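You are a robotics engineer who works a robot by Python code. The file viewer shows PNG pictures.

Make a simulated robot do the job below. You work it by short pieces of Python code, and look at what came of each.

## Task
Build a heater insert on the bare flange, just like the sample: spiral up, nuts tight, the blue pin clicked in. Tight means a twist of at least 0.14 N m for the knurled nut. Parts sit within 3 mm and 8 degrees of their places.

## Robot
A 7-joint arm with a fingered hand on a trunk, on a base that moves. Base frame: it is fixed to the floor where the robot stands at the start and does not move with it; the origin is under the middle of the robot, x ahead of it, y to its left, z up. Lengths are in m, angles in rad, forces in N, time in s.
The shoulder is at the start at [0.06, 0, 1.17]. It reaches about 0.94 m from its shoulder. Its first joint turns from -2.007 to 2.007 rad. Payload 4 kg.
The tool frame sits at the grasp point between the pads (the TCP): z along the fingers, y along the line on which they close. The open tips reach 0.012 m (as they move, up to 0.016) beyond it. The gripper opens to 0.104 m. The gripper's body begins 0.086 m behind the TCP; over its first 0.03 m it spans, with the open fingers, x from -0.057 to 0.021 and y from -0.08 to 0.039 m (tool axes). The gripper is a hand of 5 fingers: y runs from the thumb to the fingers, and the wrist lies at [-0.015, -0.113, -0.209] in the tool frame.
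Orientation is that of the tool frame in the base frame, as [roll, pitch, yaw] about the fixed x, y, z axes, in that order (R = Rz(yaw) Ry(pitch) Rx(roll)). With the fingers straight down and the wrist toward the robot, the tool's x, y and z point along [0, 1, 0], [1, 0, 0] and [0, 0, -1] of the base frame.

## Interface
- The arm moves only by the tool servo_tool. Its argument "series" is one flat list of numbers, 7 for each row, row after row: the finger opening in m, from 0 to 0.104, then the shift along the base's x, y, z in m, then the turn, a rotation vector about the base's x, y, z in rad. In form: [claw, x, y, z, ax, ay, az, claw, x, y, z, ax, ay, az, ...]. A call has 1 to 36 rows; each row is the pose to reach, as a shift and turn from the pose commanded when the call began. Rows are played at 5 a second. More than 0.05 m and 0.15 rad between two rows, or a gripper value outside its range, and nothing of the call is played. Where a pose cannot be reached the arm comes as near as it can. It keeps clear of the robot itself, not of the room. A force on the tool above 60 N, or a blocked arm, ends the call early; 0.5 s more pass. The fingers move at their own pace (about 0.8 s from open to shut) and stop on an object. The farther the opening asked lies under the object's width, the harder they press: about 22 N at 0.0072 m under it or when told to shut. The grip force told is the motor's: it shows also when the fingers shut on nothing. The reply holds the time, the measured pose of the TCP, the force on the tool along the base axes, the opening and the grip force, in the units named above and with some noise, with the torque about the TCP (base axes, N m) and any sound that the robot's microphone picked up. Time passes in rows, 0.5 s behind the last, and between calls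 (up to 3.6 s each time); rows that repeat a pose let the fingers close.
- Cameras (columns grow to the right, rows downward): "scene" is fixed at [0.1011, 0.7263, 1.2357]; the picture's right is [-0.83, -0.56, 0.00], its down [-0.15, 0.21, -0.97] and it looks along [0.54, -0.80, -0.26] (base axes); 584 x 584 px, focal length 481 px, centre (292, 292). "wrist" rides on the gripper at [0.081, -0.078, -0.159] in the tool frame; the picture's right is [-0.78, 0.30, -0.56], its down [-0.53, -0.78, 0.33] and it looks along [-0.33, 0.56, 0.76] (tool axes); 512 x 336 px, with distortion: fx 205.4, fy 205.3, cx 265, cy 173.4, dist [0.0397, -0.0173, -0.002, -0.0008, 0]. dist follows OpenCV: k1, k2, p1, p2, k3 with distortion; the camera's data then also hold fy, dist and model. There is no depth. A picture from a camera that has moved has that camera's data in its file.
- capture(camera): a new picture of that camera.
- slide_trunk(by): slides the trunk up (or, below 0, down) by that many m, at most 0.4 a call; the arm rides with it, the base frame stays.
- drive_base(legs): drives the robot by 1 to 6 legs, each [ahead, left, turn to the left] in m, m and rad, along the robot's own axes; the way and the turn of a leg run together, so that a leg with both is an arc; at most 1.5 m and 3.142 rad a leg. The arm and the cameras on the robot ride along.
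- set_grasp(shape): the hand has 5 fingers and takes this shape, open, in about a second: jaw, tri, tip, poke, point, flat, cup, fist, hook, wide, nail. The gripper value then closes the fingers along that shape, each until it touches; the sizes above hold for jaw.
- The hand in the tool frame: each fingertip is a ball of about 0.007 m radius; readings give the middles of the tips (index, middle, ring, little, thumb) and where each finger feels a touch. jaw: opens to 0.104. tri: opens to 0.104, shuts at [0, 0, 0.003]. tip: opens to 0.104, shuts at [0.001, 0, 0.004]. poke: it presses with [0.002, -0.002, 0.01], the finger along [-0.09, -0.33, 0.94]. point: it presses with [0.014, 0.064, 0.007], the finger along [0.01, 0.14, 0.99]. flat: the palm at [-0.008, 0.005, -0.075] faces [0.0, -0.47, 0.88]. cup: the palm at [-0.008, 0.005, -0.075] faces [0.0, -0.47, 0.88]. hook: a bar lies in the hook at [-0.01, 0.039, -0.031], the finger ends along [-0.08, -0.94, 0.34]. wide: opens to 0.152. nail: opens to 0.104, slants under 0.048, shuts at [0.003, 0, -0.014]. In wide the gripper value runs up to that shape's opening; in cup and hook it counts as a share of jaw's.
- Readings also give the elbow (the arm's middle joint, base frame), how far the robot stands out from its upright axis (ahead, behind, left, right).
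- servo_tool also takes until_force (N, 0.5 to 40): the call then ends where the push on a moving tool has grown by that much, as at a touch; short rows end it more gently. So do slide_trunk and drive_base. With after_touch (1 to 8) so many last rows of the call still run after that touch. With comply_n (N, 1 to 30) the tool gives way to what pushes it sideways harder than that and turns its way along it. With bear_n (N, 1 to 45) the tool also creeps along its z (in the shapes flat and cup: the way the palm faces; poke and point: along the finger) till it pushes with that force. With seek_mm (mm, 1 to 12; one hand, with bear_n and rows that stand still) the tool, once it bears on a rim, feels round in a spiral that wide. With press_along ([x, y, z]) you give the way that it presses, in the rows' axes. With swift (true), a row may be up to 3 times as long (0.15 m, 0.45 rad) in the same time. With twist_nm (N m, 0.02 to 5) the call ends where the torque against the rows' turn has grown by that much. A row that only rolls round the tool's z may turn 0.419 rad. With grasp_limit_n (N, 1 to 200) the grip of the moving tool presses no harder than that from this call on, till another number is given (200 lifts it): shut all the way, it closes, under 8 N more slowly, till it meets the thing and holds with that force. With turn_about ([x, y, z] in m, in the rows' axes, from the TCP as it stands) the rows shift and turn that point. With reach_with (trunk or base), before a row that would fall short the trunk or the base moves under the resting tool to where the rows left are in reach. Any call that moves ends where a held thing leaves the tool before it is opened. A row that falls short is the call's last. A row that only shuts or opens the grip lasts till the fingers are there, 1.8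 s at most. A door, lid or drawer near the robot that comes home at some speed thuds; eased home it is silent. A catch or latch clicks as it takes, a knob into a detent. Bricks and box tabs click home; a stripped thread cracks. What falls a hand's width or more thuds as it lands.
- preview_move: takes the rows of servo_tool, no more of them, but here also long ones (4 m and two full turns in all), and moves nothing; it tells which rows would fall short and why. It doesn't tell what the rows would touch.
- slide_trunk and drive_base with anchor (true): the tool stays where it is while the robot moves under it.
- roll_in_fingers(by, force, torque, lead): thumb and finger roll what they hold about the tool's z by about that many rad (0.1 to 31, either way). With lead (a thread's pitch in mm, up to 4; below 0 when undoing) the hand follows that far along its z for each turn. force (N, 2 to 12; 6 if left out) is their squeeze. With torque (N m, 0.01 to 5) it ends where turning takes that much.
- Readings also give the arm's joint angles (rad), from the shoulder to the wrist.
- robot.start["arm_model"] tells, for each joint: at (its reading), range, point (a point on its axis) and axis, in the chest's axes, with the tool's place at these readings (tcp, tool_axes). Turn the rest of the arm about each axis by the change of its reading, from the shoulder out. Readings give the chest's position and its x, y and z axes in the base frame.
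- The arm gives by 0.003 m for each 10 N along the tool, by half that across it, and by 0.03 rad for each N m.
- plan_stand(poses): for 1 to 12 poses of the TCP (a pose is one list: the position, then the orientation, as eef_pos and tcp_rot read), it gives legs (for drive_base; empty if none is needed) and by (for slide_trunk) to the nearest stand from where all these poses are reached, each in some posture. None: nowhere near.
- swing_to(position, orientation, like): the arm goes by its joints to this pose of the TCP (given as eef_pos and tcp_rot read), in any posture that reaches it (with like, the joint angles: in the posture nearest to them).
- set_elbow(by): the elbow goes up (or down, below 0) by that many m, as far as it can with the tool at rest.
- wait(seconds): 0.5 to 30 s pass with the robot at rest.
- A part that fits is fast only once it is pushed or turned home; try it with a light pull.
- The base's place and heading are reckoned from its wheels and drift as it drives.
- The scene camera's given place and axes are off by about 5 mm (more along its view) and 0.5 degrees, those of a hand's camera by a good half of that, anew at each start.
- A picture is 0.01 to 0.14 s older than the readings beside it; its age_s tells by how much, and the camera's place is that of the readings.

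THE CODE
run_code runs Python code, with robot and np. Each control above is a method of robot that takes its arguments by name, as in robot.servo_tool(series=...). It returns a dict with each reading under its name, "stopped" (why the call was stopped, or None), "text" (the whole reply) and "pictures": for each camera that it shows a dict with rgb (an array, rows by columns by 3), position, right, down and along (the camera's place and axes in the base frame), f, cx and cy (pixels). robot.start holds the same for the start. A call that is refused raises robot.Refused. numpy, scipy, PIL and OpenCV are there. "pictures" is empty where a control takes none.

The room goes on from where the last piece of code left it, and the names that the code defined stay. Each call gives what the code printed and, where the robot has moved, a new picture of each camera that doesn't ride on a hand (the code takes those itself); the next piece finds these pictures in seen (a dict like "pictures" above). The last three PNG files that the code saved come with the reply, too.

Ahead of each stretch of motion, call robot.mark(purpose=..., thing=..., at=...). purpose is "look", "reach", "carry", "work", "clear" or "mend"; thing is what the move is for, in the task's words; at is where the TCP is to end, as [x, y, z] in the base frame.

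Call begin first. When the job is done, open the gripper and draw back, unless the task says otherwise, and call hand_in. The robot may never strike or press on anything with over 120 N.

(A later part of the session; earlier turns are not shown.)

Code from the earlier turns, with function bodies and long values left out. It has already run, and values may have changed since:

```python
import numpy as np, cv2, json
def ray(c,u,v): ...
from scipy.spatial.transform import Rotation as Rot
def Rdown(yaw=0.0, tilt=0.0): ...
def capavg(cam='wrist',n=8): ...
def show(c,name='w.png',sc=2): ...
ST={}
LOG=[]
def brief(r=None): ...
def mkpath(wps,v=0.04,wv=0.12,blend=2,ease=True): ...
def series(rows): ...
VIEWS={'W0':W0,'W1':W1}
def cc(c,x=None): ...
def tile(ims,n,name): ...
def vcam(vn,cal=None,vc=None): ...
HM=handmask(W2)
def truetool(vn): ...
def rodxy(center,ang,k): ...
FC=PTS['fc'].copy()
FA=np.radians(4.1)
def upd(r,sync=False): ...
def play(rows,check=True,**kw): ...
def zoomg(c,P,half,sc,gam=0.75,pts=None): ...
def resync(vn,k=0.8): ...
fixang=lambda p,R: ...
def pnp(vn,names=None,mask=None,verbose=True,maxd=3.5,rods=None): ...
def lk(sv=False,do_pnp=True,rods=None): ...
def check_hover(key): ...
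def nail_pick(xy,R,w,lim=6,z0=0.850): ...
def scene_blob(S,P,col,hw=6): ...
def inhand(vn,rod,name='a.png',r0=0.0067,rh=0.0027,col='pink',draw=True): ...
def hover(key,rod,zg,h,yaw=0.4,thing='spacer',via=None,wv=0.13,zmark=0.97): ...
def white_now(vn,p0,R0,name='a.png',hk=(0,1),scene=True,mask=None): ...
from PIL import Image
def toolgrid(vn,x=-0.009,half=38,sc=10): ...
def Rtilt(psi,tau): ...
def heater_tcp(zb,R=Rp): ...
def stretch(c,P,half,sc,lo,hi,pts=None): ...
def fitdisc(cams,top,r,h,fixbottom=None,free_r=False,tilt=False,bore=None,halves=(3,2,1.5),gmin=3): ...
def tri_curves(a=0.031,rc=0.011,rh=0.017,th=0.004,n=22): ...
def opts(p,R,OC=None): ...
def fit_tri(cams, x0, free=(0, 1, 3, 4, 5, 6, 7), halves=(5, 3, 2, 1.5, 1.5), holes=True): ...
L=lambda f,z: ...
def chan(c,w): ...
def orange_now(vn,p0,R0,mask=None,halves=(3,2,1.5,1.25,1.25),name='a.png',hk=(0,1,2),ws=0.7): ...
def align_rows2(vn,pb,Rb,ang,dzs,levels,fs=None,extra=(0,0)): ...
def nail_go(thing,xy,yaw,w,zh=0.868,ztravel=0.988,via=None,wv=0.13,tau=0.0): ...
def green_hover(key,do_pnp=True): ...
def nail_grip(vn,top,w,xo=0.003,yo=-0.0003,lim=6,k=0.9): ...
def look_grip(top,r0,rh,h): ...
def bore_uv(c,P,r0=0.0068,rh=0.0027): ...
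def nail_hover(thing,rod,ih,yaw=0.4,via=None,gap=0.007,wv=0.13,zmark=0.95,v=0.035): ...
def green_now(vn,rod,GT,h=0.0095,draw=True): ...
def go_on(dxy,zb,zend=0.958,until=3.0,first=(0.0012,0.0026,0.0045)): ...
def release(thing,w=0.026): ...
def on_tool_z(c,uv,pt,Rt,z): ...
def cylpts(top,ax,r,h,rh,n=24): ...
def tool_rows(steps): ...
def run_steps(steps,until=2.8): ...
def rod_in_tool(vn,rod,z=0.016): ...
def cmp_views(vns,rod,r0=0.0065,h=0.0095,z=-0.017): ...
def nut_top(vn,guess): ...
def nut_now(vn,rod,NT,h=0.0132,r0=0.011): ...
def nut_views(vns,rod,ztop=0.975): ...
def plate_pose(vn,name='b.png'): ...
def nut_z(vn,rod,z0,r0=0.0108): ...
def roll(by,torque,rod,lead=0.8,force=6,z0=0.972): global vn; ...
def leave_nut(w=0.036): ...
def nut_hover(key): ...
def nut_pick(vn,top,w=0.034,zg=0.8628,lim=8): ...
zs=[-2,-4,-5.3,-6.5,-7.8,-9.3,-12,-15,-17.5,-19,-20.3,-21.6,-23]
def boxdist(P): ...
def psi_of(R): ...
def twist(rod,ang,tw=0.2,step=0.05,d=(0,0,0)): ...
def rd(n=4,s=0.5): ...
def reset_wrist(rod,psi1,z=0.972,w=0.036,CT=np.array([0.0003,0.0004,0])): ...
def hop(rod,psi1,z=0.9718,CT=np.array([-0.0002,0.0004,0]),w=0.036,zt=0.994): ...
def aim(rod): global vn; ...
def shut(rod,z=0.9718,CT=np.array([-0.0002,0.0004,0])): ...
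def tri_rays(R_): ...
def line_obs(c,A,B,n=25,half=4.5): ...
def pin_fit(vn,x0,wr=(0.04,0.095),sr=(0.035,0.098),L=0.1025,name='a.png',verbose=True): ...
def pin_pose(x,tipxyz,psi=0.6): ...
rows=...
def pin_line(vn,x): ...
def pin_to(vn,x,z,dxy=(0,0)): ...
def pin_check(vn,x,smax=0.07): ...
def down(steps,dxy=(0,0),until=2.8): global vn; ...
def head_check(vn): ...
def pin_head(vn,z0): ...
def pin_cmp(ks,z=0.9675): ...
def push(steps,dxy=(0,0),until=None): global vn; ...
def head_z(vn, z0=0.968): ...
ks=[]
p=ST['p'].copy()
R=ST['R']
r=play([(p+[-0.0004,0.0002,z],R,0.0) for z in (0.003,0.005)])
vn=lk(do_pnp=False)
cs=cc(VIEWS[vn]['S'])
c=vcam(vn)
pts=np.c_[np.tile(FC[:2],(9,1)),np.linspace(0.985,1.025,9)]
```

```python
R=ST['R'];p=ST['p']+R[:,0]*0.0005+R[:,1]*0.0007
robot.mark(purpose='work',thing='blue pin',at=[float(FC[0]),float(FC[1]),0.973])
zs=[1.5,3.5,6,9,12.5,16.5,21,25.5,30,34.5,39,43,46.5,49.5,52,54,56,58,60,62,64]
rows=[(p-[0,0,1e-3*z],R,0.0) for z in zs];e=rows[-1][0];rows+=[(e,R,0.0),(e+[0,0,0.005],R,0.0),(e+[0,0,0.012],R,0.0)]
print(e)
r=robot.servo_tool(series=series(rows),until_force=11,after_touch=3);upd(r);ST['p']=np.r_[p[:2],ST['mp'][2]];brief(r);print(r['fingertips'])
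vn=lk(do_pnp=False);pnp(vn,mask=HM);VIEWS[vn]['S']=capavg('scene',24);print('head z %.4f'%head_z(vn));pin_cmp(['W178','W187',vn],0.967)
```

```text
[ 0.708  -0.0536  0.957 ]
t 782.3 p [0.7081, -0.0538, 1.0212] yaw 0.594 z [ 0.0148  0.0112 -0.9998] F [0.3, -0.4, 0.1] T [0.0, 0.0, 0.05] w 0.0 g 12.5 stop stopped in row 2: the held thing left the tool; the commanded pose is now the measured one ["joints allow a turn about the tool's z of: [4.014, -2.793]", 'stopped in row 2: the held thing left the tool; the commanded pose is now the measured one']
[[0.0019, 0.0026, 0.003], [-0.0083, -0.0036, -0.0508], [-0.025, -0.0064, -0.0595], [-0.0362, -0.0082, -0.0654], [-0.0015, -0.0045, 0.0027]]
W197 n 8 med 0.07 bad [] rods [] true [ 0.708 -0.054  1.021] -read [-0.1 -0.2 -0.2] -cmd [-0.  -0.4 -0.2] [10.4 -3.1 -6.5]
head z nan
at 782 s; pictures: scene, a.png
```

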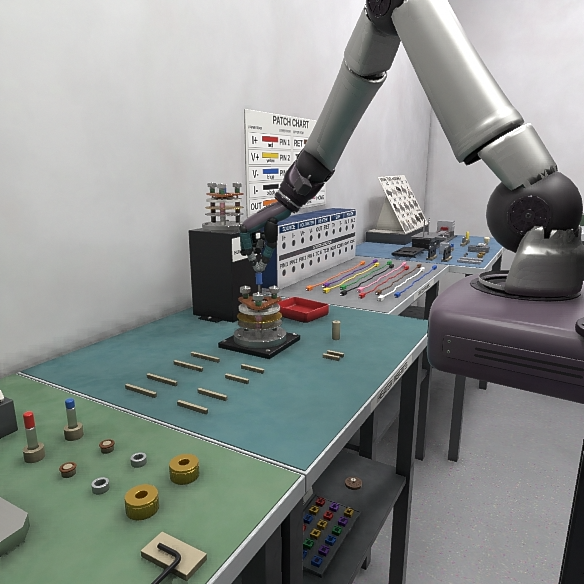

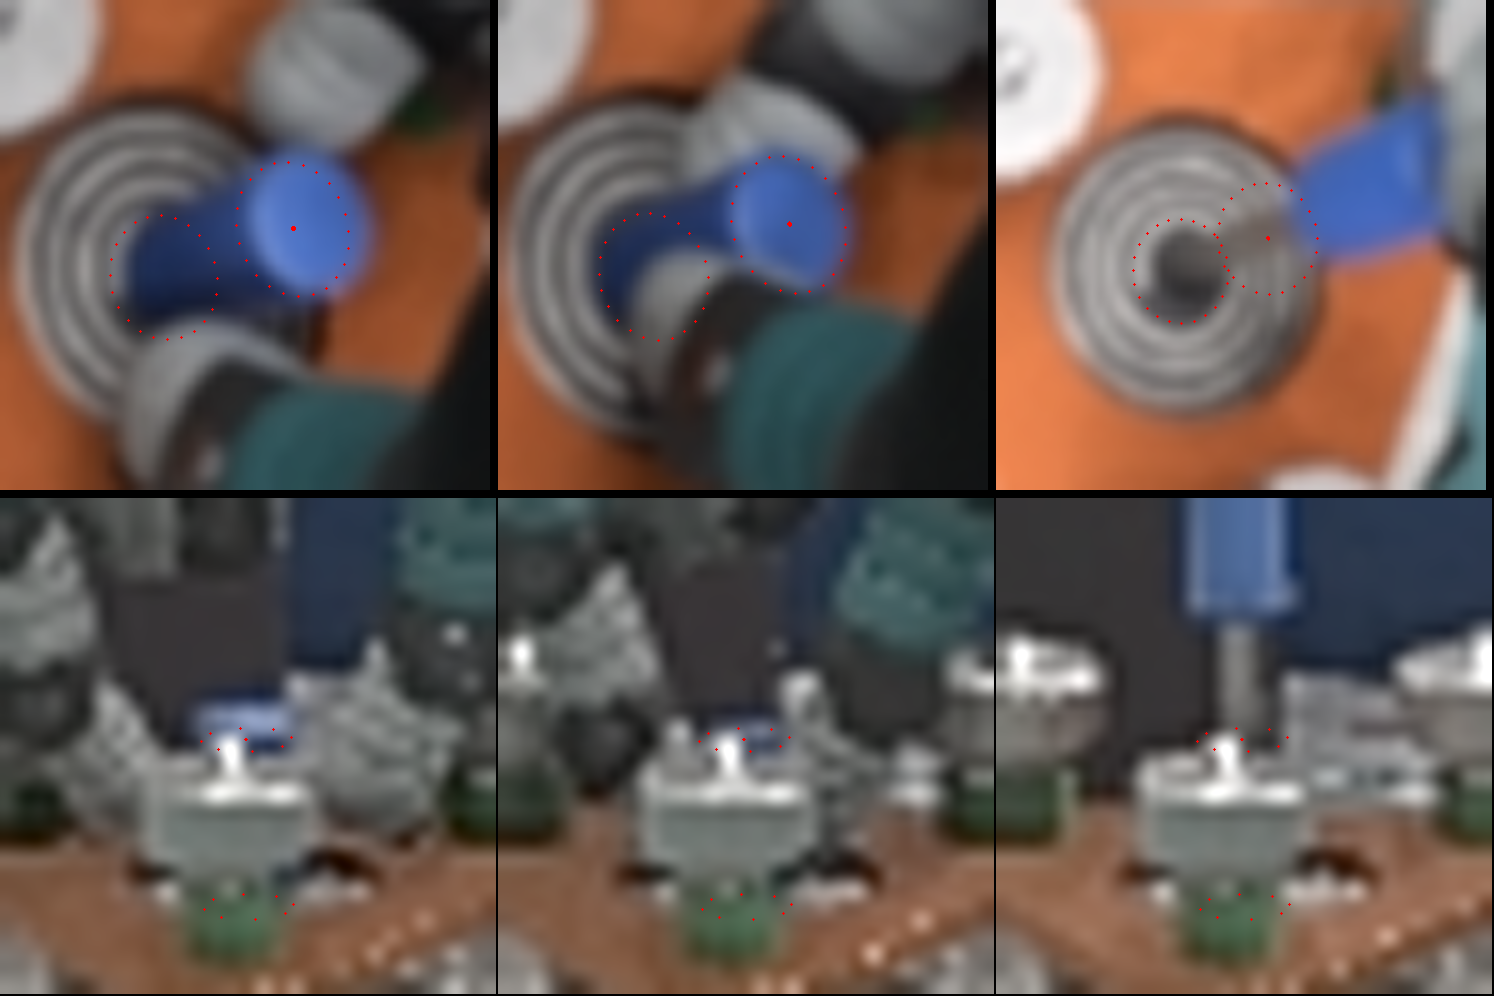

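```python
R=ST['R'];p=ST['p'].copy()
rows=[(p-[0,0,1e-3*z],R,0.0) for z in zs];e=rows[-1][0];rows+=[(e,R,0.0),(e+[0,0,0.005],R,0.0),(e+[0,0,0.012],R,0.0)]
r=robot.servo_tool(series=series(rows),until_force=11,after_touch=3);upd(r);ST['p']=np.r_[p[:2],ST['mp'][2]];brief(r);print(r['fingertips'])
vn=lk(do_pnp=False);pnp(vn,mask=HM);VIEWS[vn]['S']=capavg('scene',24);print('head z %.4f'%head_z(vn));pin_cmp(['W178','W187',vn],0.967)
```

```text
t 787.7 p [0.7085, -0.0549, 0.9832] yaw 0.592 z [ 0.0188  0.009  -0.9998] F [-0.7, 0.2, 0.5] T [-0.01, -0.03, -0.01] w 0.0 g 11.9 stop None ["joints allow a turn about the tool's z of: [0.873, -2.793]", 'a touch in row 19; it went on from row 22', 'heard: snap']
[[0.0035, -0.0079, -0.0011], [-0.0082, -0.0024, -0.0577], [-0.0256, -0.004, -0.0649], [-0.0358, -0.0055, -0.07], [-0.0054, 0.0035, -0.001]]
W198 n 8 med 0.08 bad [] rods [] true [ 0.7076 -0.0539  0.9831] -read [-0.9  1.  -0.1] -cmd [-0.4 -0.2 -0.1] [ 8.  -5.2 -8.7]
head z 0.9679
at 788 s; pictures: scene, a.png
```

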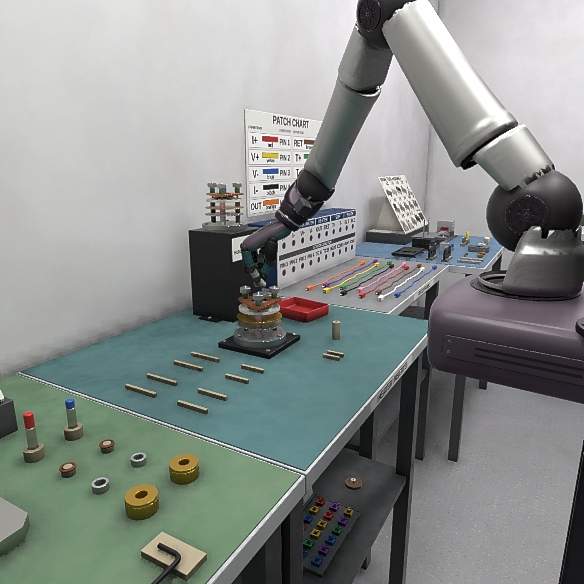

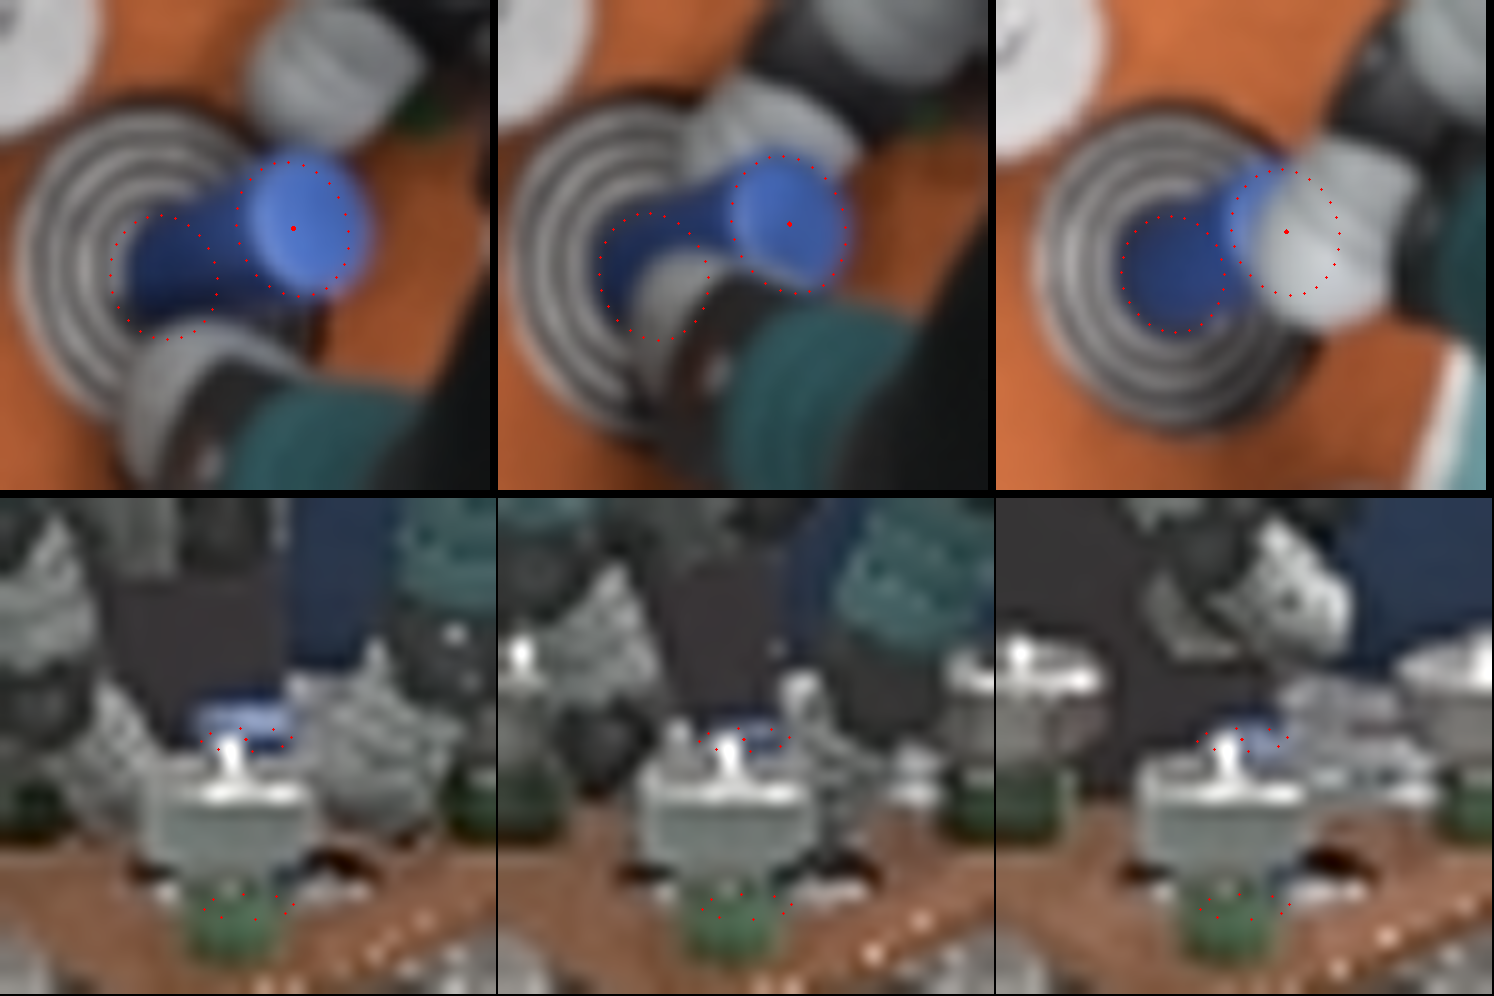

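```python
resync(vn,1.0);p=ST['p'].copy();R=ST['R'];pt,Rt=truetool(vn)
t=np.r_[0.7072,-0.0544,0.967]-Rt@np.array([0.0005,-0.0004,-0.0058]);print(t)
r=play([(p,R,0.018),(p,R,0.018),(np.r_[t[:2],0.980],R,0.018),(np.r_[t[:2],0.973],R,0.018),(np.r_[t[:2],0.966],R,0.018),(t,R,0.018),(t,R,0.018)][:3]);print(r['fingertips']);assert r['gripper_width']>0.015
r=play([(np.r_[t[:2],0.973],R,0.018),(np.r_[t[:2],0.966],R,0.018),(t,R,0.018)]);print(r['fingertips'],r.get('touch'))
vn=lk(do_pnp=False);pnp(vn,mask=HM);VIEWS[vn]['S']=capavg('scene',24);print('head z %.4f'%head_z(vn));VB=vn;T0=pin_head(vn,0.967)
```

```text
[ 0.7079 -0.0545  0.9612]
t 789.3 p [0.7094, -0.0566, 0.9807] yaw 0.592 z [ 0.0188  0.009  -0.9998] F [1.1, 0.2, 0.2] T [-0.01, 0.0, 0.0] w 0.017 g 0.0 stop None ["joints allow a turn about the tool's z of: [0.873, -2.793]"]
   read-cmd [ 1.5 -2.1  0.7] q [0.0, 0.675, -0.403, 1.775, 1.358, 0.749, -1.93] chest z 1.1673
[[0.0001, 0.0156, 0.0038], [-0.008, -0.0043, -0.0475], [-0.0253, -0.0065, -0.0556], [-0.0363, -0.0087, -0.0617], [-0.0003, -0.0171, 0.0033]]
t 790.4 p [0.7093, -0.0565, 0.9614] yaw 0.592 z [ 0.0188  0.009  -0.9998] F [-1.0, 0.0, 0.4] T [0.01, 0.03, -0.02] w 0.017 g 0.0 stop None ["joints allow a turn about the tool's z of: [6.283, -2.793]"]
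   read-cmd [ 1.4 -2.   0.2] q [0.019, 0.714, -0.375, 1.775, 1.405, 0.731, -1.988] chest z 1.1673
[[0.0001, 0.0156, 0.0038], [-0.008, -0.0043, -0.0475], [-0.0253, -0.0065, -0.0556], [-0.0363, -0.0087, -0.0617], [-0.0003, -0.0171, 0.0033]] None
W199 n 8 med 0.09 bad ['scr3'] rods [] true [ 0.7086 -0.0552  0.9616] -read [-0.7  1.3  0.2] -cmd [ 0.6 -0.6  0.4] [ 8.3 -5.  -8.3]
head z 0.9672
scene rows 286 ..
[[-1 -1 -1 -1 -1  0  5 13 18]
 [ 0  0 -1 -1 -1  0  4  9 12]
 [ 0  0  0  0  0  1  2  5  6]
 [ 0  0  1  3  6  6  5  4  3]
 [ 0  1  4 12 20 23 17  8  4]
 [ 1  3  7 20 37 45 35 18  6]
 [ 0  2  5  0 36 47 39 22  8]
 [-3 -2  0  0 17 24 22 12  4]
 [-4 -4 -3 -2  2  4  4  2  1]
 [-2 -3 -3 -2 -2 -1 -1 -1 -1]
 [ 1  1  0  0  0  0  0 -1 -2]
 [ 3  3  2  2  2  2  1 -1 -5]
 [ 4  3  2  1  2  3  3  0 -7]
 [ 2  0 -1 -2 -1  3  6  4 -4]]
head top [ 0.7073 -0.0538  0.9657] off axis [0.11 0.59] in tool [ 1.9 -0.2 -4.2] tip z 0.8632
at 790 s; pictures: scene, a.png
```

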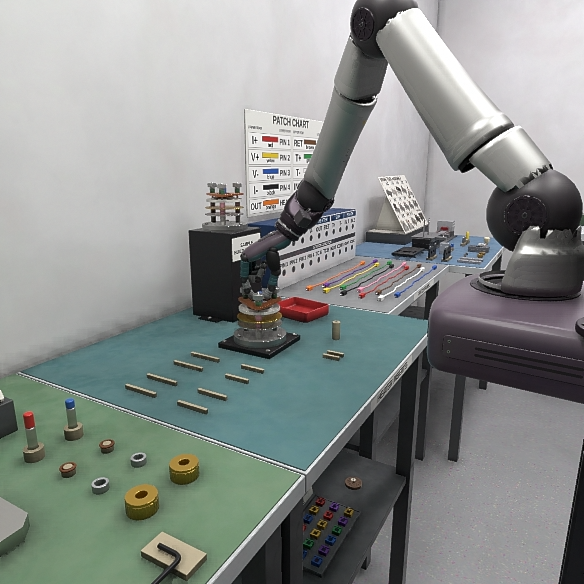

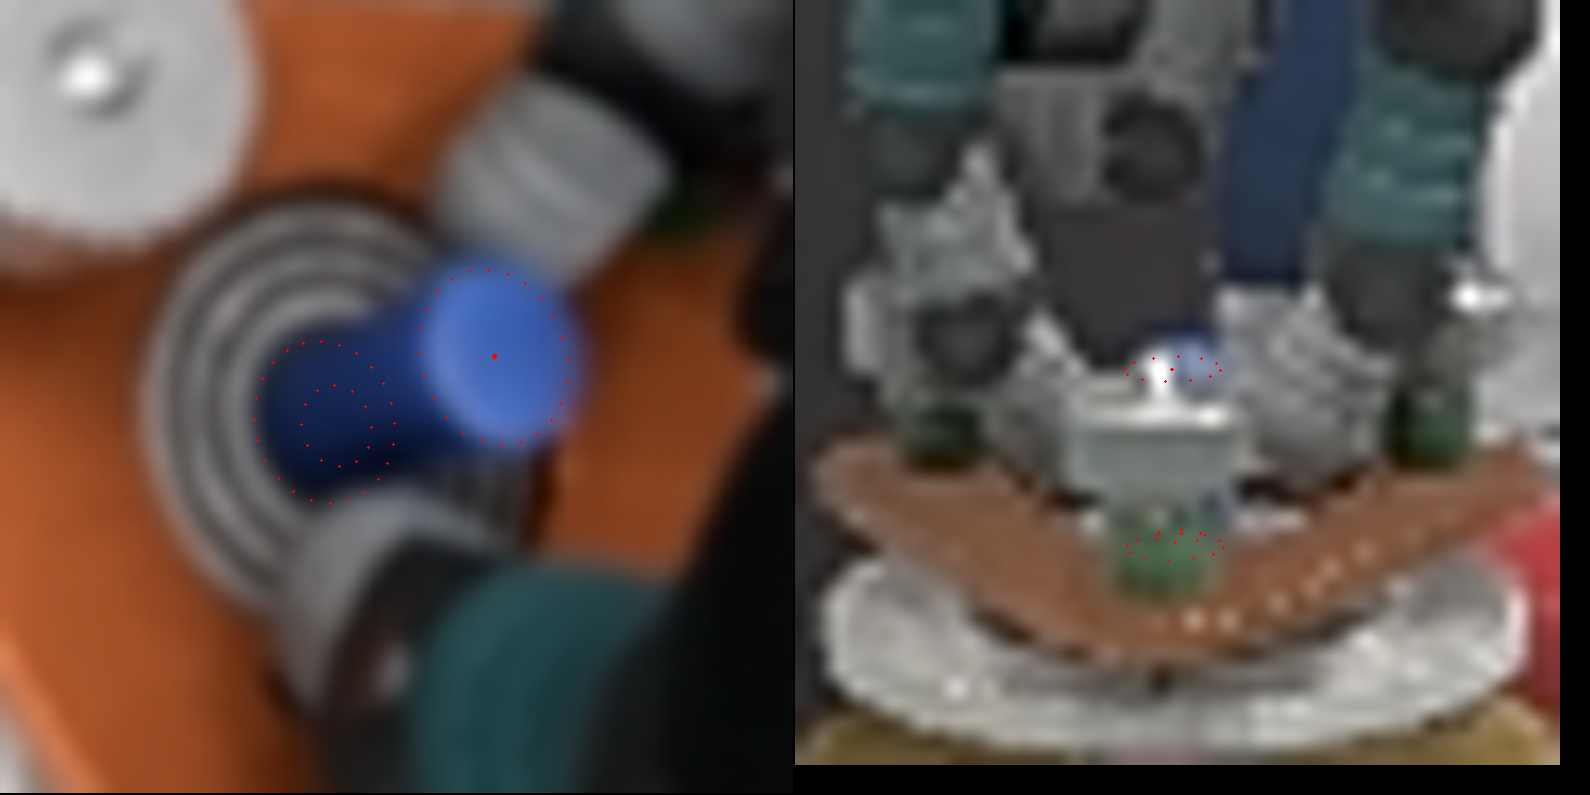

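```python
R=ST['R'];p=ST['p']+R[:,0]*0.001
r=play([(p,R,0.018),(p,R,0.0)],grasp_limit_n=6);print(r['fingertips'])
ks=[VB]
for st in ([-1,-2,-2,-2],[-1,-1.5,-1.5,-1.5],[-0.7,-1,-1,-1],[-0.7,-1,-1,-1],[-0.7,-1,-1,-1]):
    r=push(st);ks.append(vn);hz=head_z(vn);print('    head z %.4f'%hz)
    if r['mean force'][2]<-3.7 or hz>0.9682: break
pin_cmp(ks[:1]+ks[-3:] if len(ks)>3 else ks,0.967)
```

```text
t 791.7 p [0.7065, -0.0545, 0.9624] yaw 0.592 z [ 0.0188  0.009  -0.9998] F [-1.0, -1.0, 1.1] T [0.01, -0.02, -0.02] w 0.0088 g 5.9 stop None ['touch: [[0.0013, 0.0073, 0.004], -, -, -, [-0.0003, -0.0064, 0.0025]]', "joints allow a turn about the tool's z of: [6.283, -2.793]"]
   read-cmd [-0.8 -0.8  1.2] q [0.017, 0.712, -0.374, 1.78, 1.407, 0.728, -1.991] chest z 1.1673
[[0.0011, 0.0119, 0.0036], [-0.0081, -0.0038, -0.0517], [-0.0249, -0.0073, -0.0595], [-0.036, -0.0066, -0.0659], [0.0002, -0.0132, 0.0035]]
W200 t 792.6 cmd z 0.9632 true [ 0.7076 -0.0546  0.9618] F [0.4, -0.3, -4.4] [-0.44, -0.45, -2.64] w 0.0085 heard None None
    head z 0.9672
W201 t 793.6 cmd z 0.9647 true [ 0.7075 -0.0548  0.9626] F [0.1, -0.3, -6.2] [0.1, -0.2, -6.09] w 0.0084 heard None None
    head z 0.9671
at 794 s; pictures: scene, a.png
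```

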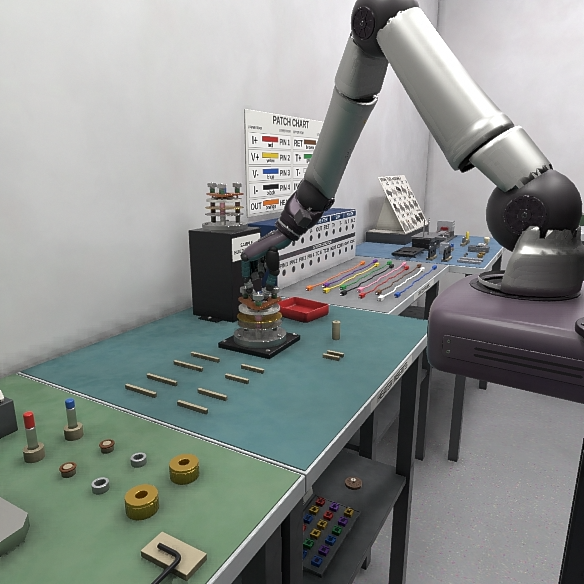

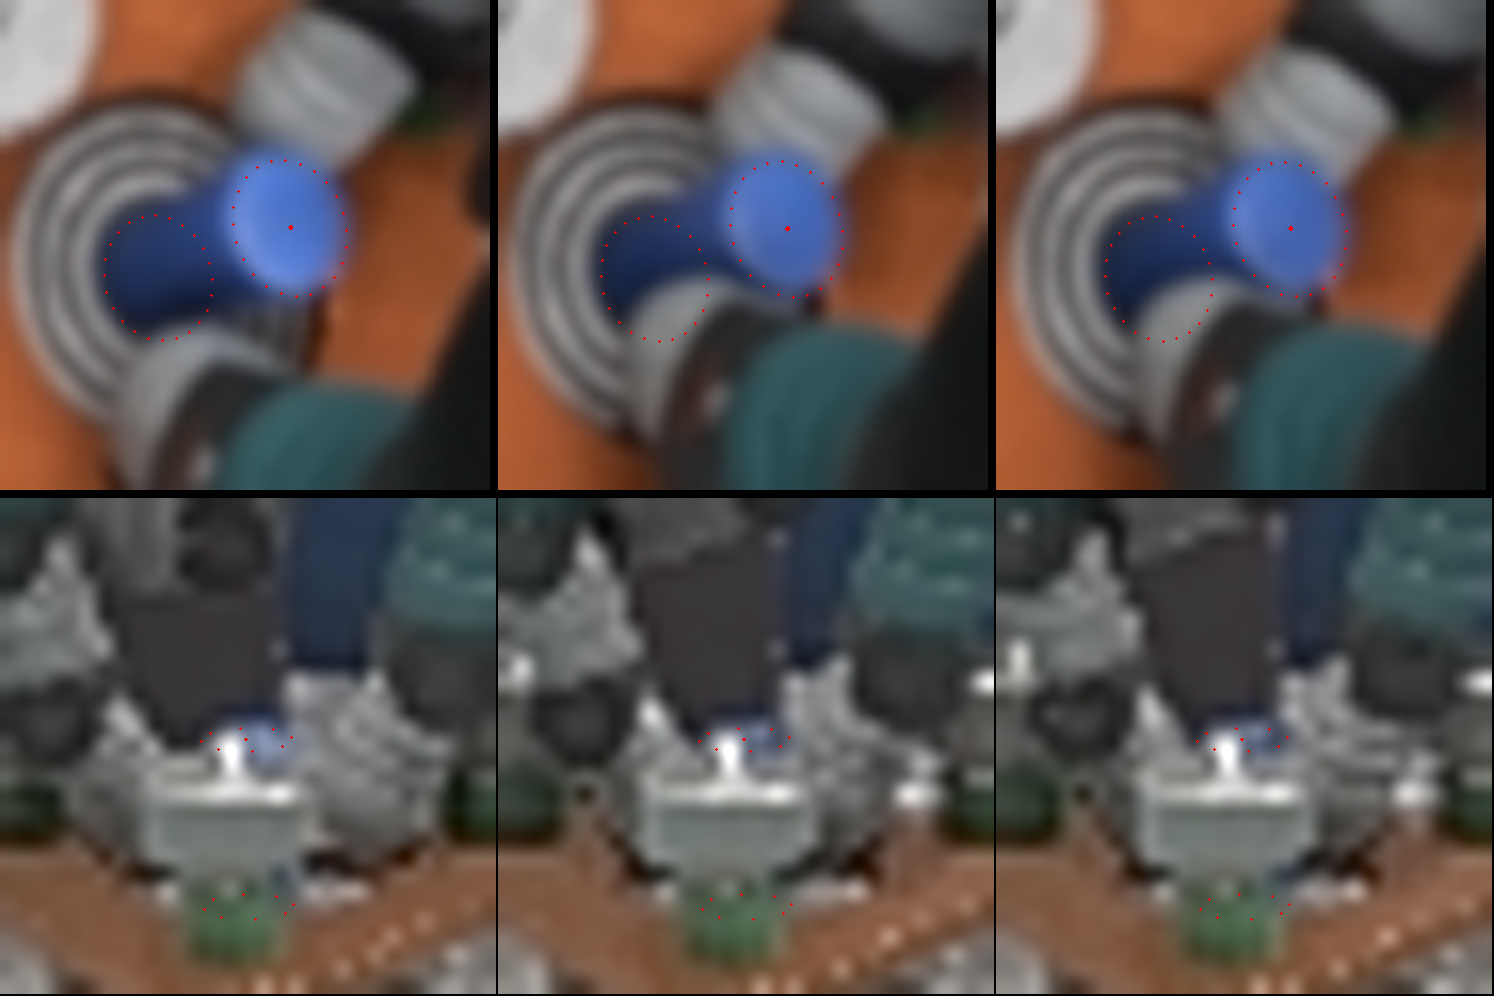

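```python
p=ST['p']-[0,0,0.003];R=ST['R']
robot.mark(purpose='clear',thing='blue pin',at=[float(p[0]),float(p[1]),0.998])
r=play([(p+[0,0,0.001],R,0.0),(p,R,0.0),(p,R,0.018)],grasp_limit_n=200);print(r['fingertips'],r.get('heard'));assert r['gripper_width']>0.013
vn=lk(do_pnp=False);pnp(vn,mask=HM);print('head z %.4f'%head_z(vn));resync(vn,0.8);p=ST['p'].copy()
R1=Rdown(0.3)@Rot.from_euler('x',0).as_matrix();CT=np.array([-0.0004,0.0004,0]);t=np.r_[rodxy(FC,FA,'R'),0.9715]-R1@CT
robot.mark(purpose='reach',thing='knurled nut',at=[float(x) for x in t])
r=play(mkpath([(p+[0,0,0.008],R,0.018,0.008),(p+[0,0,0.03],R,0.018,0.014),(np.r_[t[:2],0.999],R1,0.03,0.02)],0.02,0.1,1.0))
r=robot.set_grasp(shape='tri');upd(r);ST['w']=r['gripper_width']
r=play([(np.r_[t[:2],z],R1,0.032) for z in (0.998,0.996,0.993,0.988,0.981,0.974,0.9715)]);print(r['fingertips'],r.get('touch'));aim('R')
```

```text
t 795.4 p [0.7069, -0.0546, 0.9622] yaw 0.592 z [ 0.0188  0.009  -0.9998] F [0.2, 1.0, -0.3] T [0.02, -0.01, -0.01] w 0.018 g 0.1 stop None ["joints allow a turn about the tool's z of: [6.283, -2.793]"]
   read-cmd [-0.4 -0.9  0.5] q [0.019, 0.71, -0.372, 1.782, 1.407, 0.728, -1.991] chest z 1.1677
[[0.0003, 0.0159, 0.0038], [-0.0098, -0.0035, -0.0496], [-0.0255, -0.0069, -0.0554], [-0.0357, -0.0082, -0.0642], [-0.0004, -0.0176, 0.0031]] None
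W202 n 8 med 0.07 bad ['scr3'] rods [] true [ 0.7072 -0.0541  0.9615] -read [ 0.3  0.5 -0.7] -cmd [-0.1 -0.4 -0.2] [ 7.9 -6.8 -9.3]
head z 0.9673
t 797.4 p [0.6919, -0.086, 0.9988] yaw 0.296 z [ 0.0103  0.0094 -0.9999] F [-0.4, -0.4, -0.3] T [0.03, -0.04, -0.02] w 0.0294 g 0.0 stop None ["joints allow a turn about the tool's z of: [0.524, -3.142]"]
   read-cmd [ 0.9  0.5 -0.2] q [-0.035, 0.579, -0.466, 1.881, 1.41, 0.607, -1.766] chest z 1.1665
t 800.6 p [0.6914, -0.0863, 0.9713] yaw 0.294 z [ 0.0097  0.0113 -0.9999] F [-0.1, 0.6, 0.2] T [-0.03, 0.02, 0.01] w 0.0304 g 0.0 stop None ["joints allow a turn about the tool's z of: [6.283, -3.142]"]
   read-cmd [ 0.4  0.2 -0.2] q [0.0, 0.637, -0.421, 1.888, 1.517, 0.585, -1.881] chest z 1.1665
[[0.0088, 0.0235, 0.0038], [-0.0086, 0.0236, 0.0037], [-0.0243, -0.0078, -0.055], [-0.0354, -0.008, -0.0621], [0.0004, -0.0229, 0.0026]] None
W203 n 6 med 0.10 bad [] rods [] true [ 0.6915 -0.0864  0.9719] -read [ 0.1 -0.1  0.6] -cmd [0.5 0.1 0.4] [ 9.9 -7.8 -6.8]
rod in tool [-0.38 -0.17  4.  ]
W203 nut top z 0.9720 13 sd 0.22
at 801 s; pictures: scene, a.png
```

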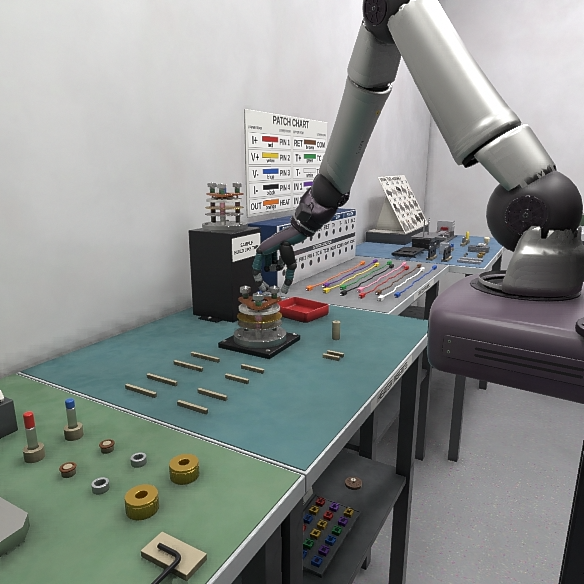

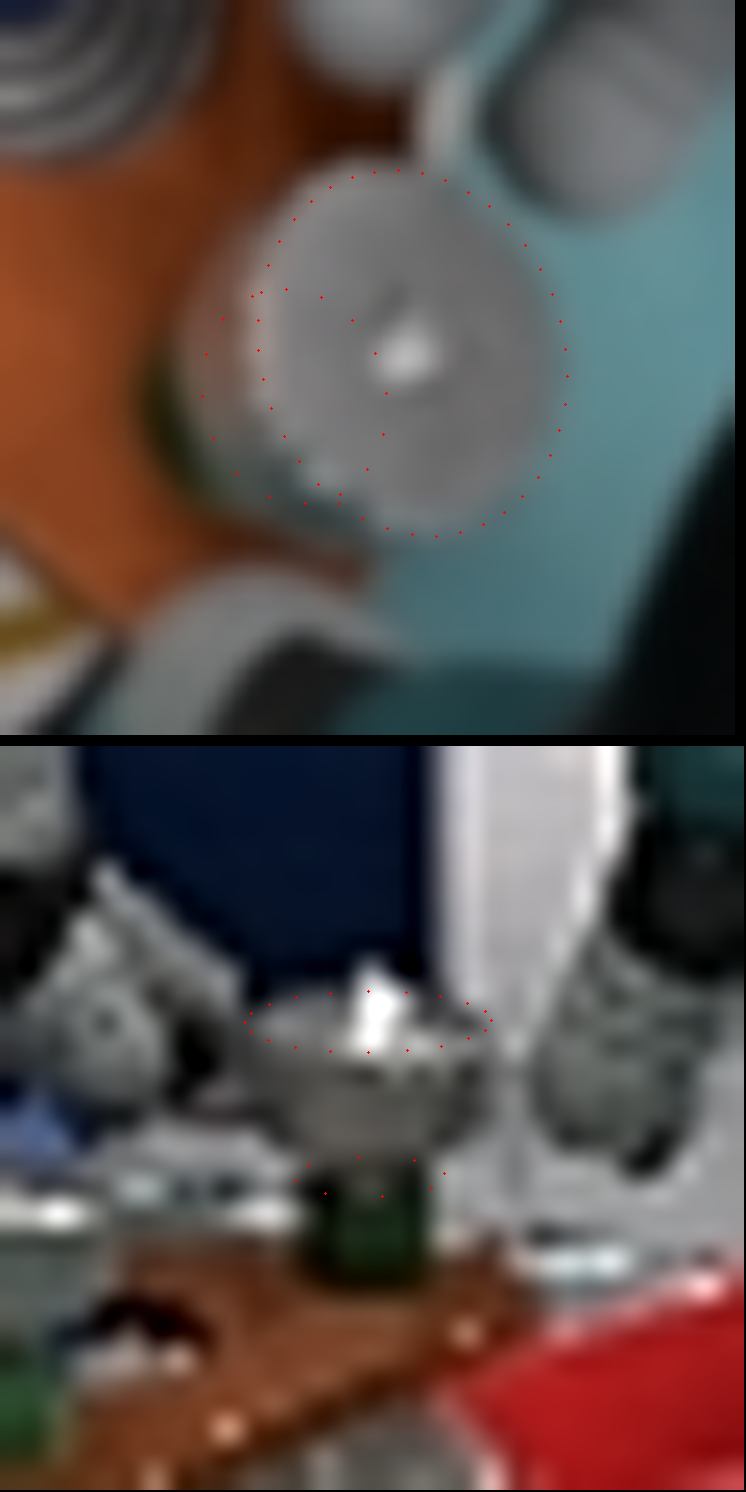

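```python
resync(vn,1.0);p=ST['p'].copy();R=ST['R']
robot.mark(purpose='work',thing='knurled nut',at=[float(x) for x in p])
r=play([(p,R,0.0),(p,R,0.0)]);print(r['fingertips']);assert r['gripper_width']>0.008
r=twist('R',0.6,tw=max(0.15,0.22-max(0,r['wrist_torque'][2])),step=0.05);r=rd(3);print(r['fingertips'],r.get('touch'))
```

```text
t 802.0 p [0.6891, -0.0869, 0.9715] yaw 0.296 z [ 0.0097  0.0113 -0.9999] F [-1.6, 1.3, 0.0] T [0.06, 0.0, 0.07] w 0.0116 g 22.2 stop None ['mean force: [-0.47, 0.28, -0.08]', 'touch: [[0.0052, 0.0096, 0.0046], [-0.0078, 0.0089, 0.0042], -, -, [0.0007, -0.0092, 0.0017]]', "joints allow a turn about the tool's z of: [6.283, -3.142]"]
   read-cmd [-2.4 -0.5 -0.4] q [0.003, 0.637, -0.421, 1.888, 1.518, 0.588, -1.885] chest z 1.1665
[[0.0099, 0.0124, 0.0046], [-0.0104, 0.0114, 0.0039], [-0.025, -0.0067, -0.0601], [-0.0362, -0.0067, -0.0658], [0.0003, -0.0124, 0.0024]]
t 804.7 p [0.6913, -0.0854, 0.9705] yaw -0.051 z [ 0.0092  0.0125 -0.9999] F [-1.3, 0.4, -0.8] T [0.04, 0.0, 0.21] w 0.0108 g 22.2 stop stopped in row 8: the torque grew by the amount asked; the commanded pose is now the measured one ['touch: [[0.0066, 0.0075, 0.0037], [-0.0072, 0.0084, 0.0037], -, -, [-0.0011, -0.01, 0.0036]]', "joints allow a turn about the tool's z of: [6.109, -3.491]", 'stopped in row 8: the torque grew by the amount asked; the commanded pose is now the measured one']
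[[0.008, 0.0117, 0.0036], [-0.0085, 0.0128, 0.0039], [-0.0249, -0.0057, -0.0643], [-0.0371, -0.0059, -0.0712], [-0.0031, -0.0152, 0.0025]]
[[ 0.02  0.   -0.01]
 [ 0.    0.   -0.02]
 [ 0.2   0.01  0.06]] [ 0.0033 -0.0067  0.09  ] [ 7.4333  1.1667 -0.1   ]
[[0.0083, 0.0105, 0.0039], [-0.0103, 0.0106, 0.0034], [-0.0249, -0.0057, -0.0643], [-0.0371, -0.0059, -0.0712], [0.0126, 0.0046, -0.0035]] [None, [-0.0072, 0.0045, 0.0029], None, None, None]
at 806 s; pictures: scene
```

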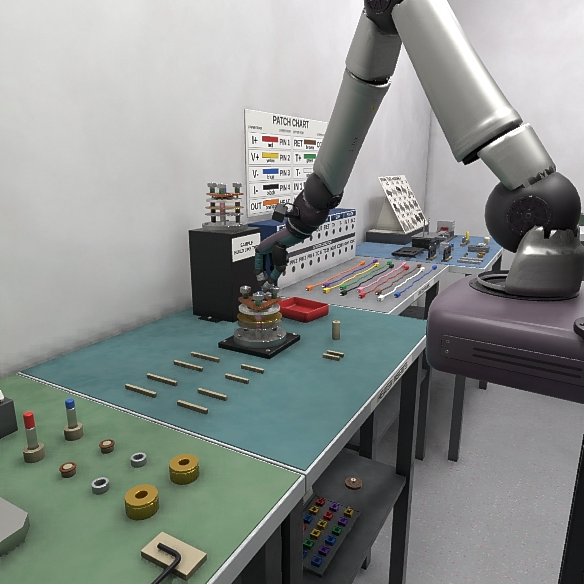

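```python
ST['p']=np.array([0.6913,-0.0857,0.9710]);p=ST['p'].copy();R0=ST['R'];q=p+0.003*R0[:,0]
END=np.array([0.585,-0.075,1.06])
robot.mark(purpose='clear',thing='heater insert',at=[float(x) for x in END])
r=play([(q,R0,0.036),(q+[0,0,0.002],R0,0.036),(q+[0,0,0.008],R0,0.036)]);print(r['fingertips'],r.get('touch'),r.get('heard'))
r=play(mkpath([(q+[0,0,0.04],R0,0.04,0.016),(END,Rdown(0.25),0.09),(END,Rdown(0.25),0.09)],0.035,0.1,1.5));print(r.get('heard'))
vn=lk(do_pnp=False);pnp(vn,mask=HM);VIEWS[vn]['S']=capavg('scene',32);cs=cc(VIEWS[vn]['S']);c=vcam(vn);print('head z %.4f'%head_z(vn))
for k in 'LBR': nut_z(vn,k,0.972)
tile([zoomg(cs,np.r_[FC[:2],0.922],36,11),zoomg(cs,np.array([0.916,-0.192,1.135]),30,13),zoomg(c,np.r_[FC[:2],0.93],56,7)],3,'a.png');show(VIEWS[vn],'w.png')
```

```text
t 807.4 p [0.6909, -0.0831, 0.9792] yaw -0.055 z [ 0.0093  0.0125 -0.9999] F [-0.4, 0.2, -0.1] T [-0.02, -0.01, -0.02] w 0.0385 g 0.1 stop None ["joints allow a turn about the tool's z of: [6.109, -3.491]"]
   read-cmd [-0.6 -0.4  0.2] q [-0.091, 0.574, -0.408, 1.962, 1.663, 0.305, -1.682] chest z 1.1661
[[0.0091, 0.0248, 0.0042], [-0.0081, 0.0239, 0.0044], [-0.0252, -0.0074, -0.0554], [-0.037, -0.0085, -0.0621], [-0.0008, -0.0273, 0.0034]] None None
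t 809.4 p [0.5853, -0.0742, 1.06] yaw 0.243 z [ 0.0091  0.0156 -0.9998] F [-0.6, -0.3, -0.2] T [-0.01, -0.01, -0.01] w 0.0896 g 0.1 stop None ["joints allow a turn about the tool's z of: [0.349, -3.316]"]
   read-cmd [0.3 0.8 0. ] q [-0.075, 0.175, -0.515, 2.192, 1.143, 0.525, -1.597] chest z 1.1658
None
W204 n 10 med 0.09 bad ['scr3'] rods [] true [ 0.5852 -0.0748  1.0612] -read [-0.1 -0.6  1.2] -cmd [0.2 0.2 1.2] [ 11.5 -11.4  -7.6]
head z 0.9678
W204 nut top z 0.9732 14 sd 0.58
W204 nut top z 0.9737 18 sd 0.29
W204 nut top z nan 0 sd nan
at 809 s; pictures: scene, w.png
```

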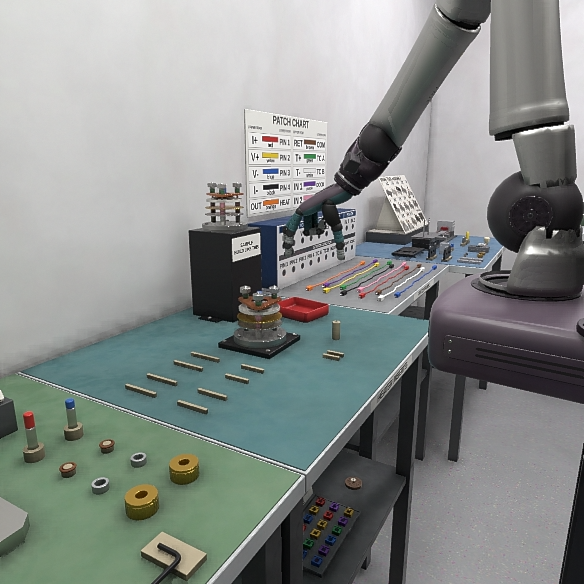

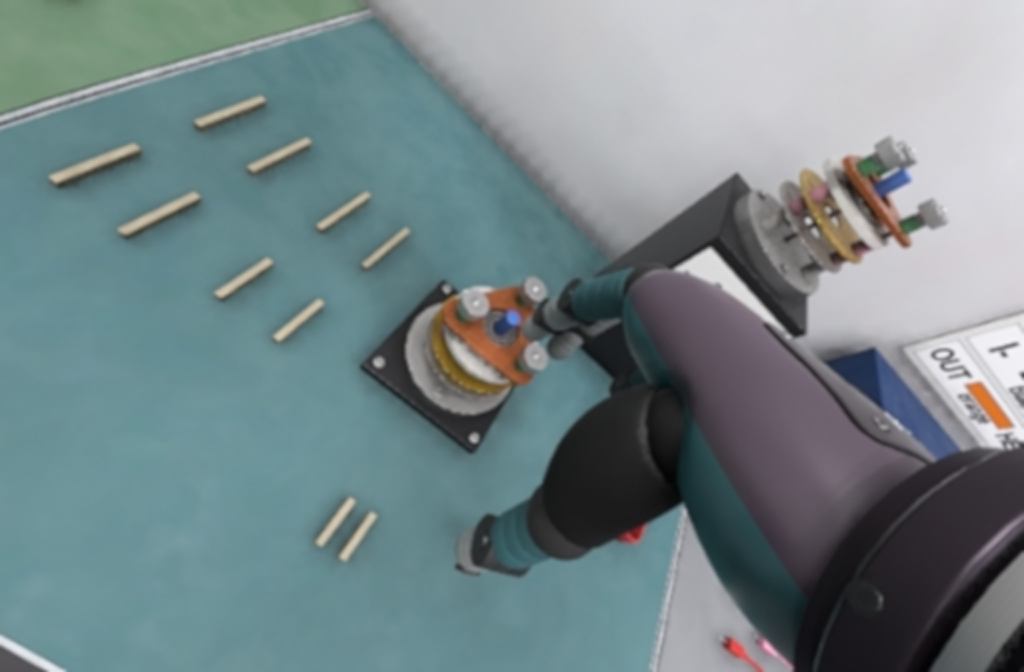

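```python
def cropuv(c,u,v,h,sc):
    I=c['f32'].clip(0,255).astype(np.uint8);return Image.fromarray(I[v-h:v+h,u-h:u+h]).resize((2*h*sc,2*h*sc),Image.BICUBIC)
A=[cropuv(c,238,172,50,8),cropuv(c,422,108,58,7),cropuv(cs,259,318,38,10),cropuv(cs,225,206,31,13)]
W=Image.new('RGB',(1640,1640));[W.paste(a,((i%2)*820,(i//2)*820)) for i,a in enumerate(A)];W.save('a.png')
# the sample's pin top against its nut tops
P1,_=tri_rays([ray(c,452.5,88),ray(cs,224.5,187.5)]);print(P1,_)
for l in LOG:
    for x in l['text'].split('\n'):
        if 'heard' in x: print(l['time_s'],x)
print(max(np.linalg.norm(l['wrist_force']) for l in LOG if 'wrist_force' in l))
```

```text
[ 0.9113 -0.1866  1.1741] [2.49, 2.49]
740.7 heard: snap
780.5 heard: pop
787.7 heard: snap
17.147302994931884
at 809 s; pictures: a.png
```

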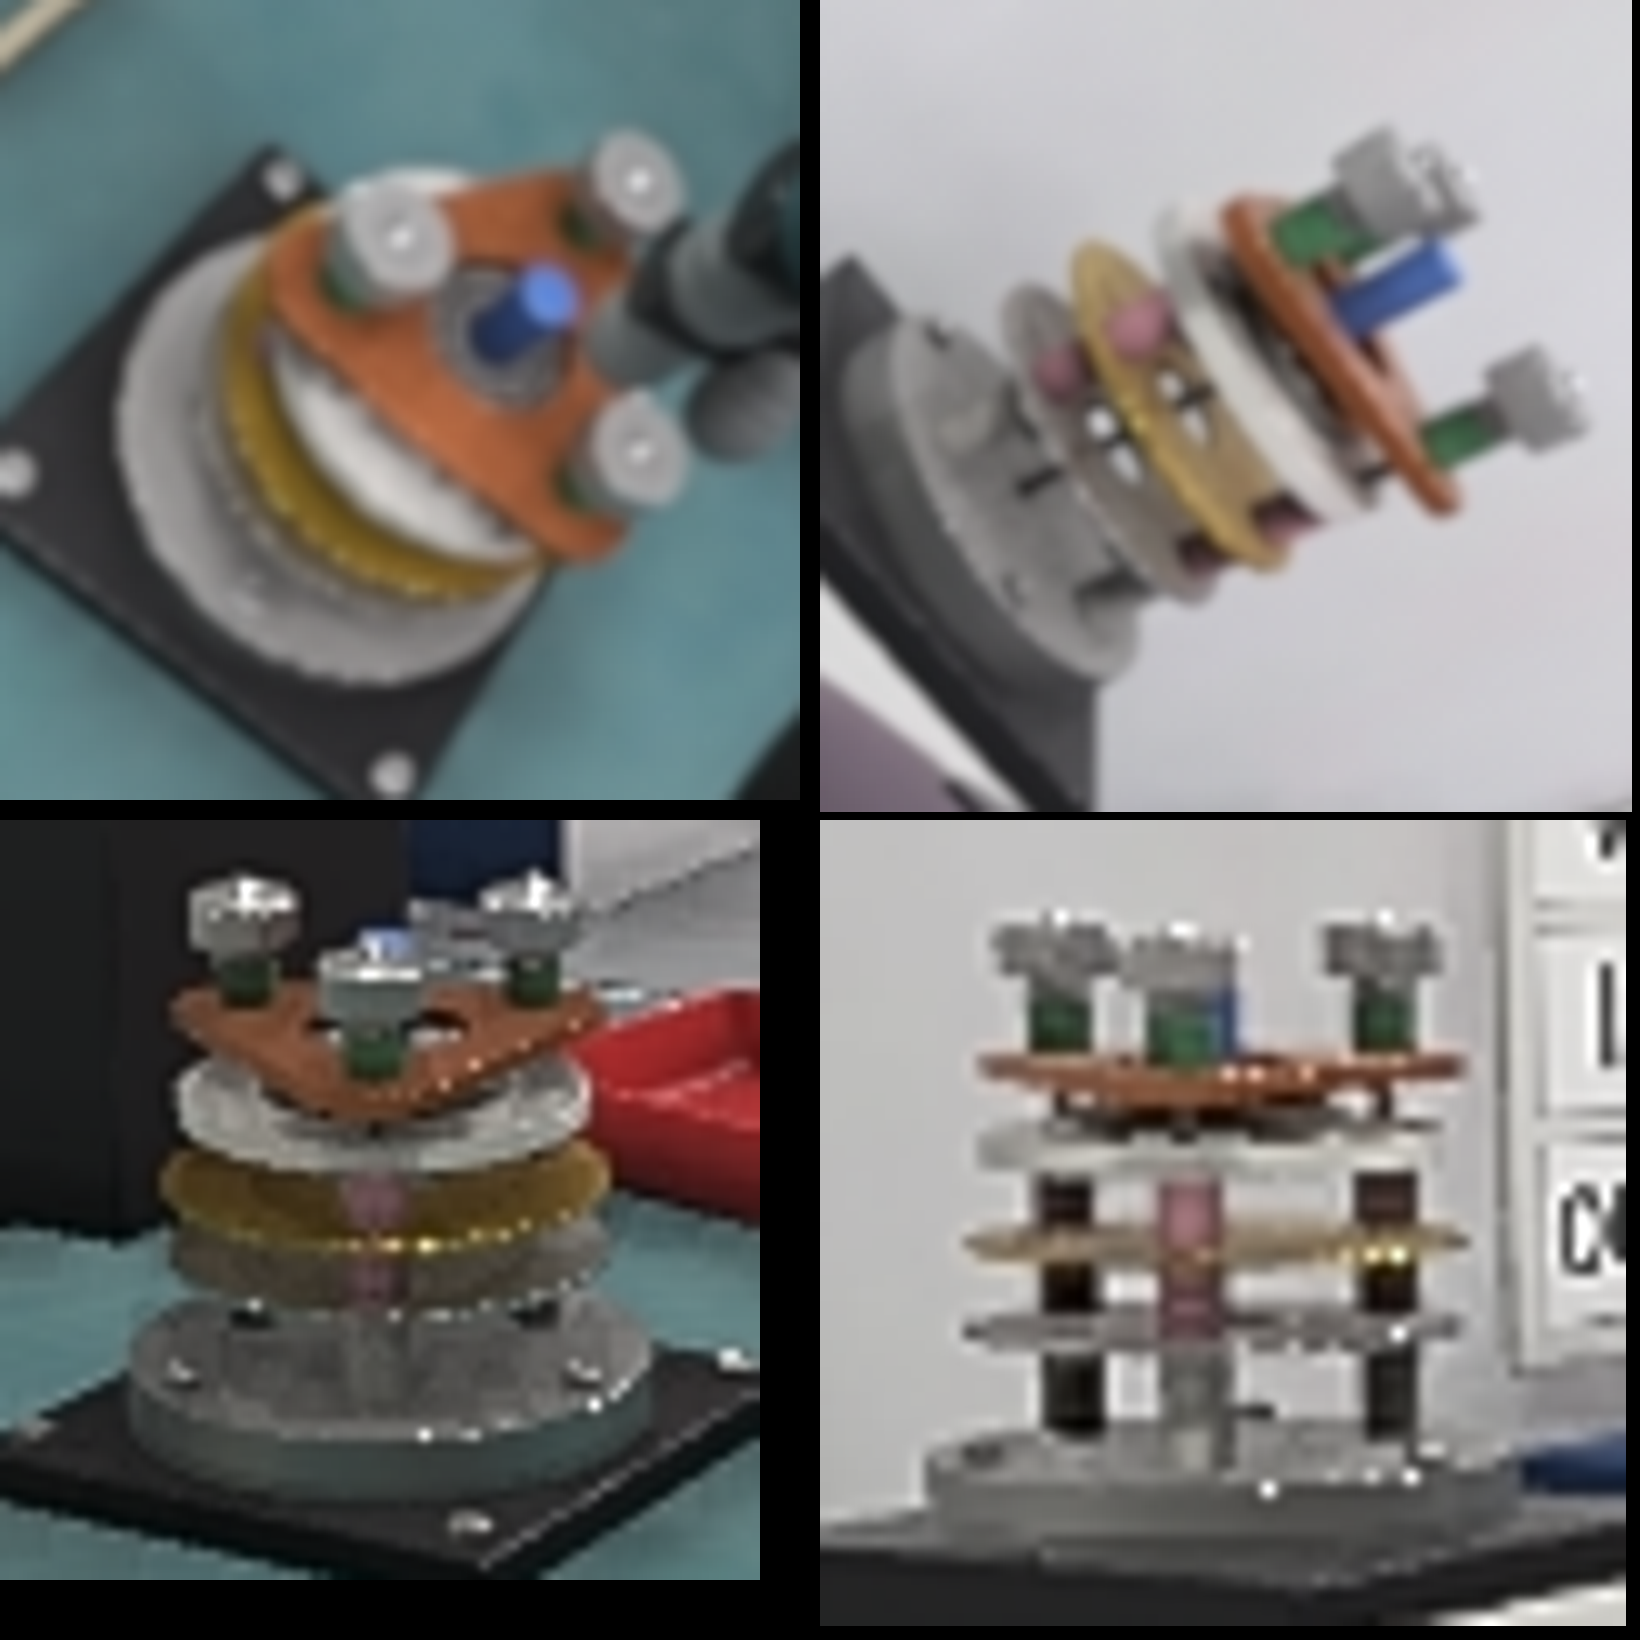

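Request:
hand_in()

```text
Handed in.
```

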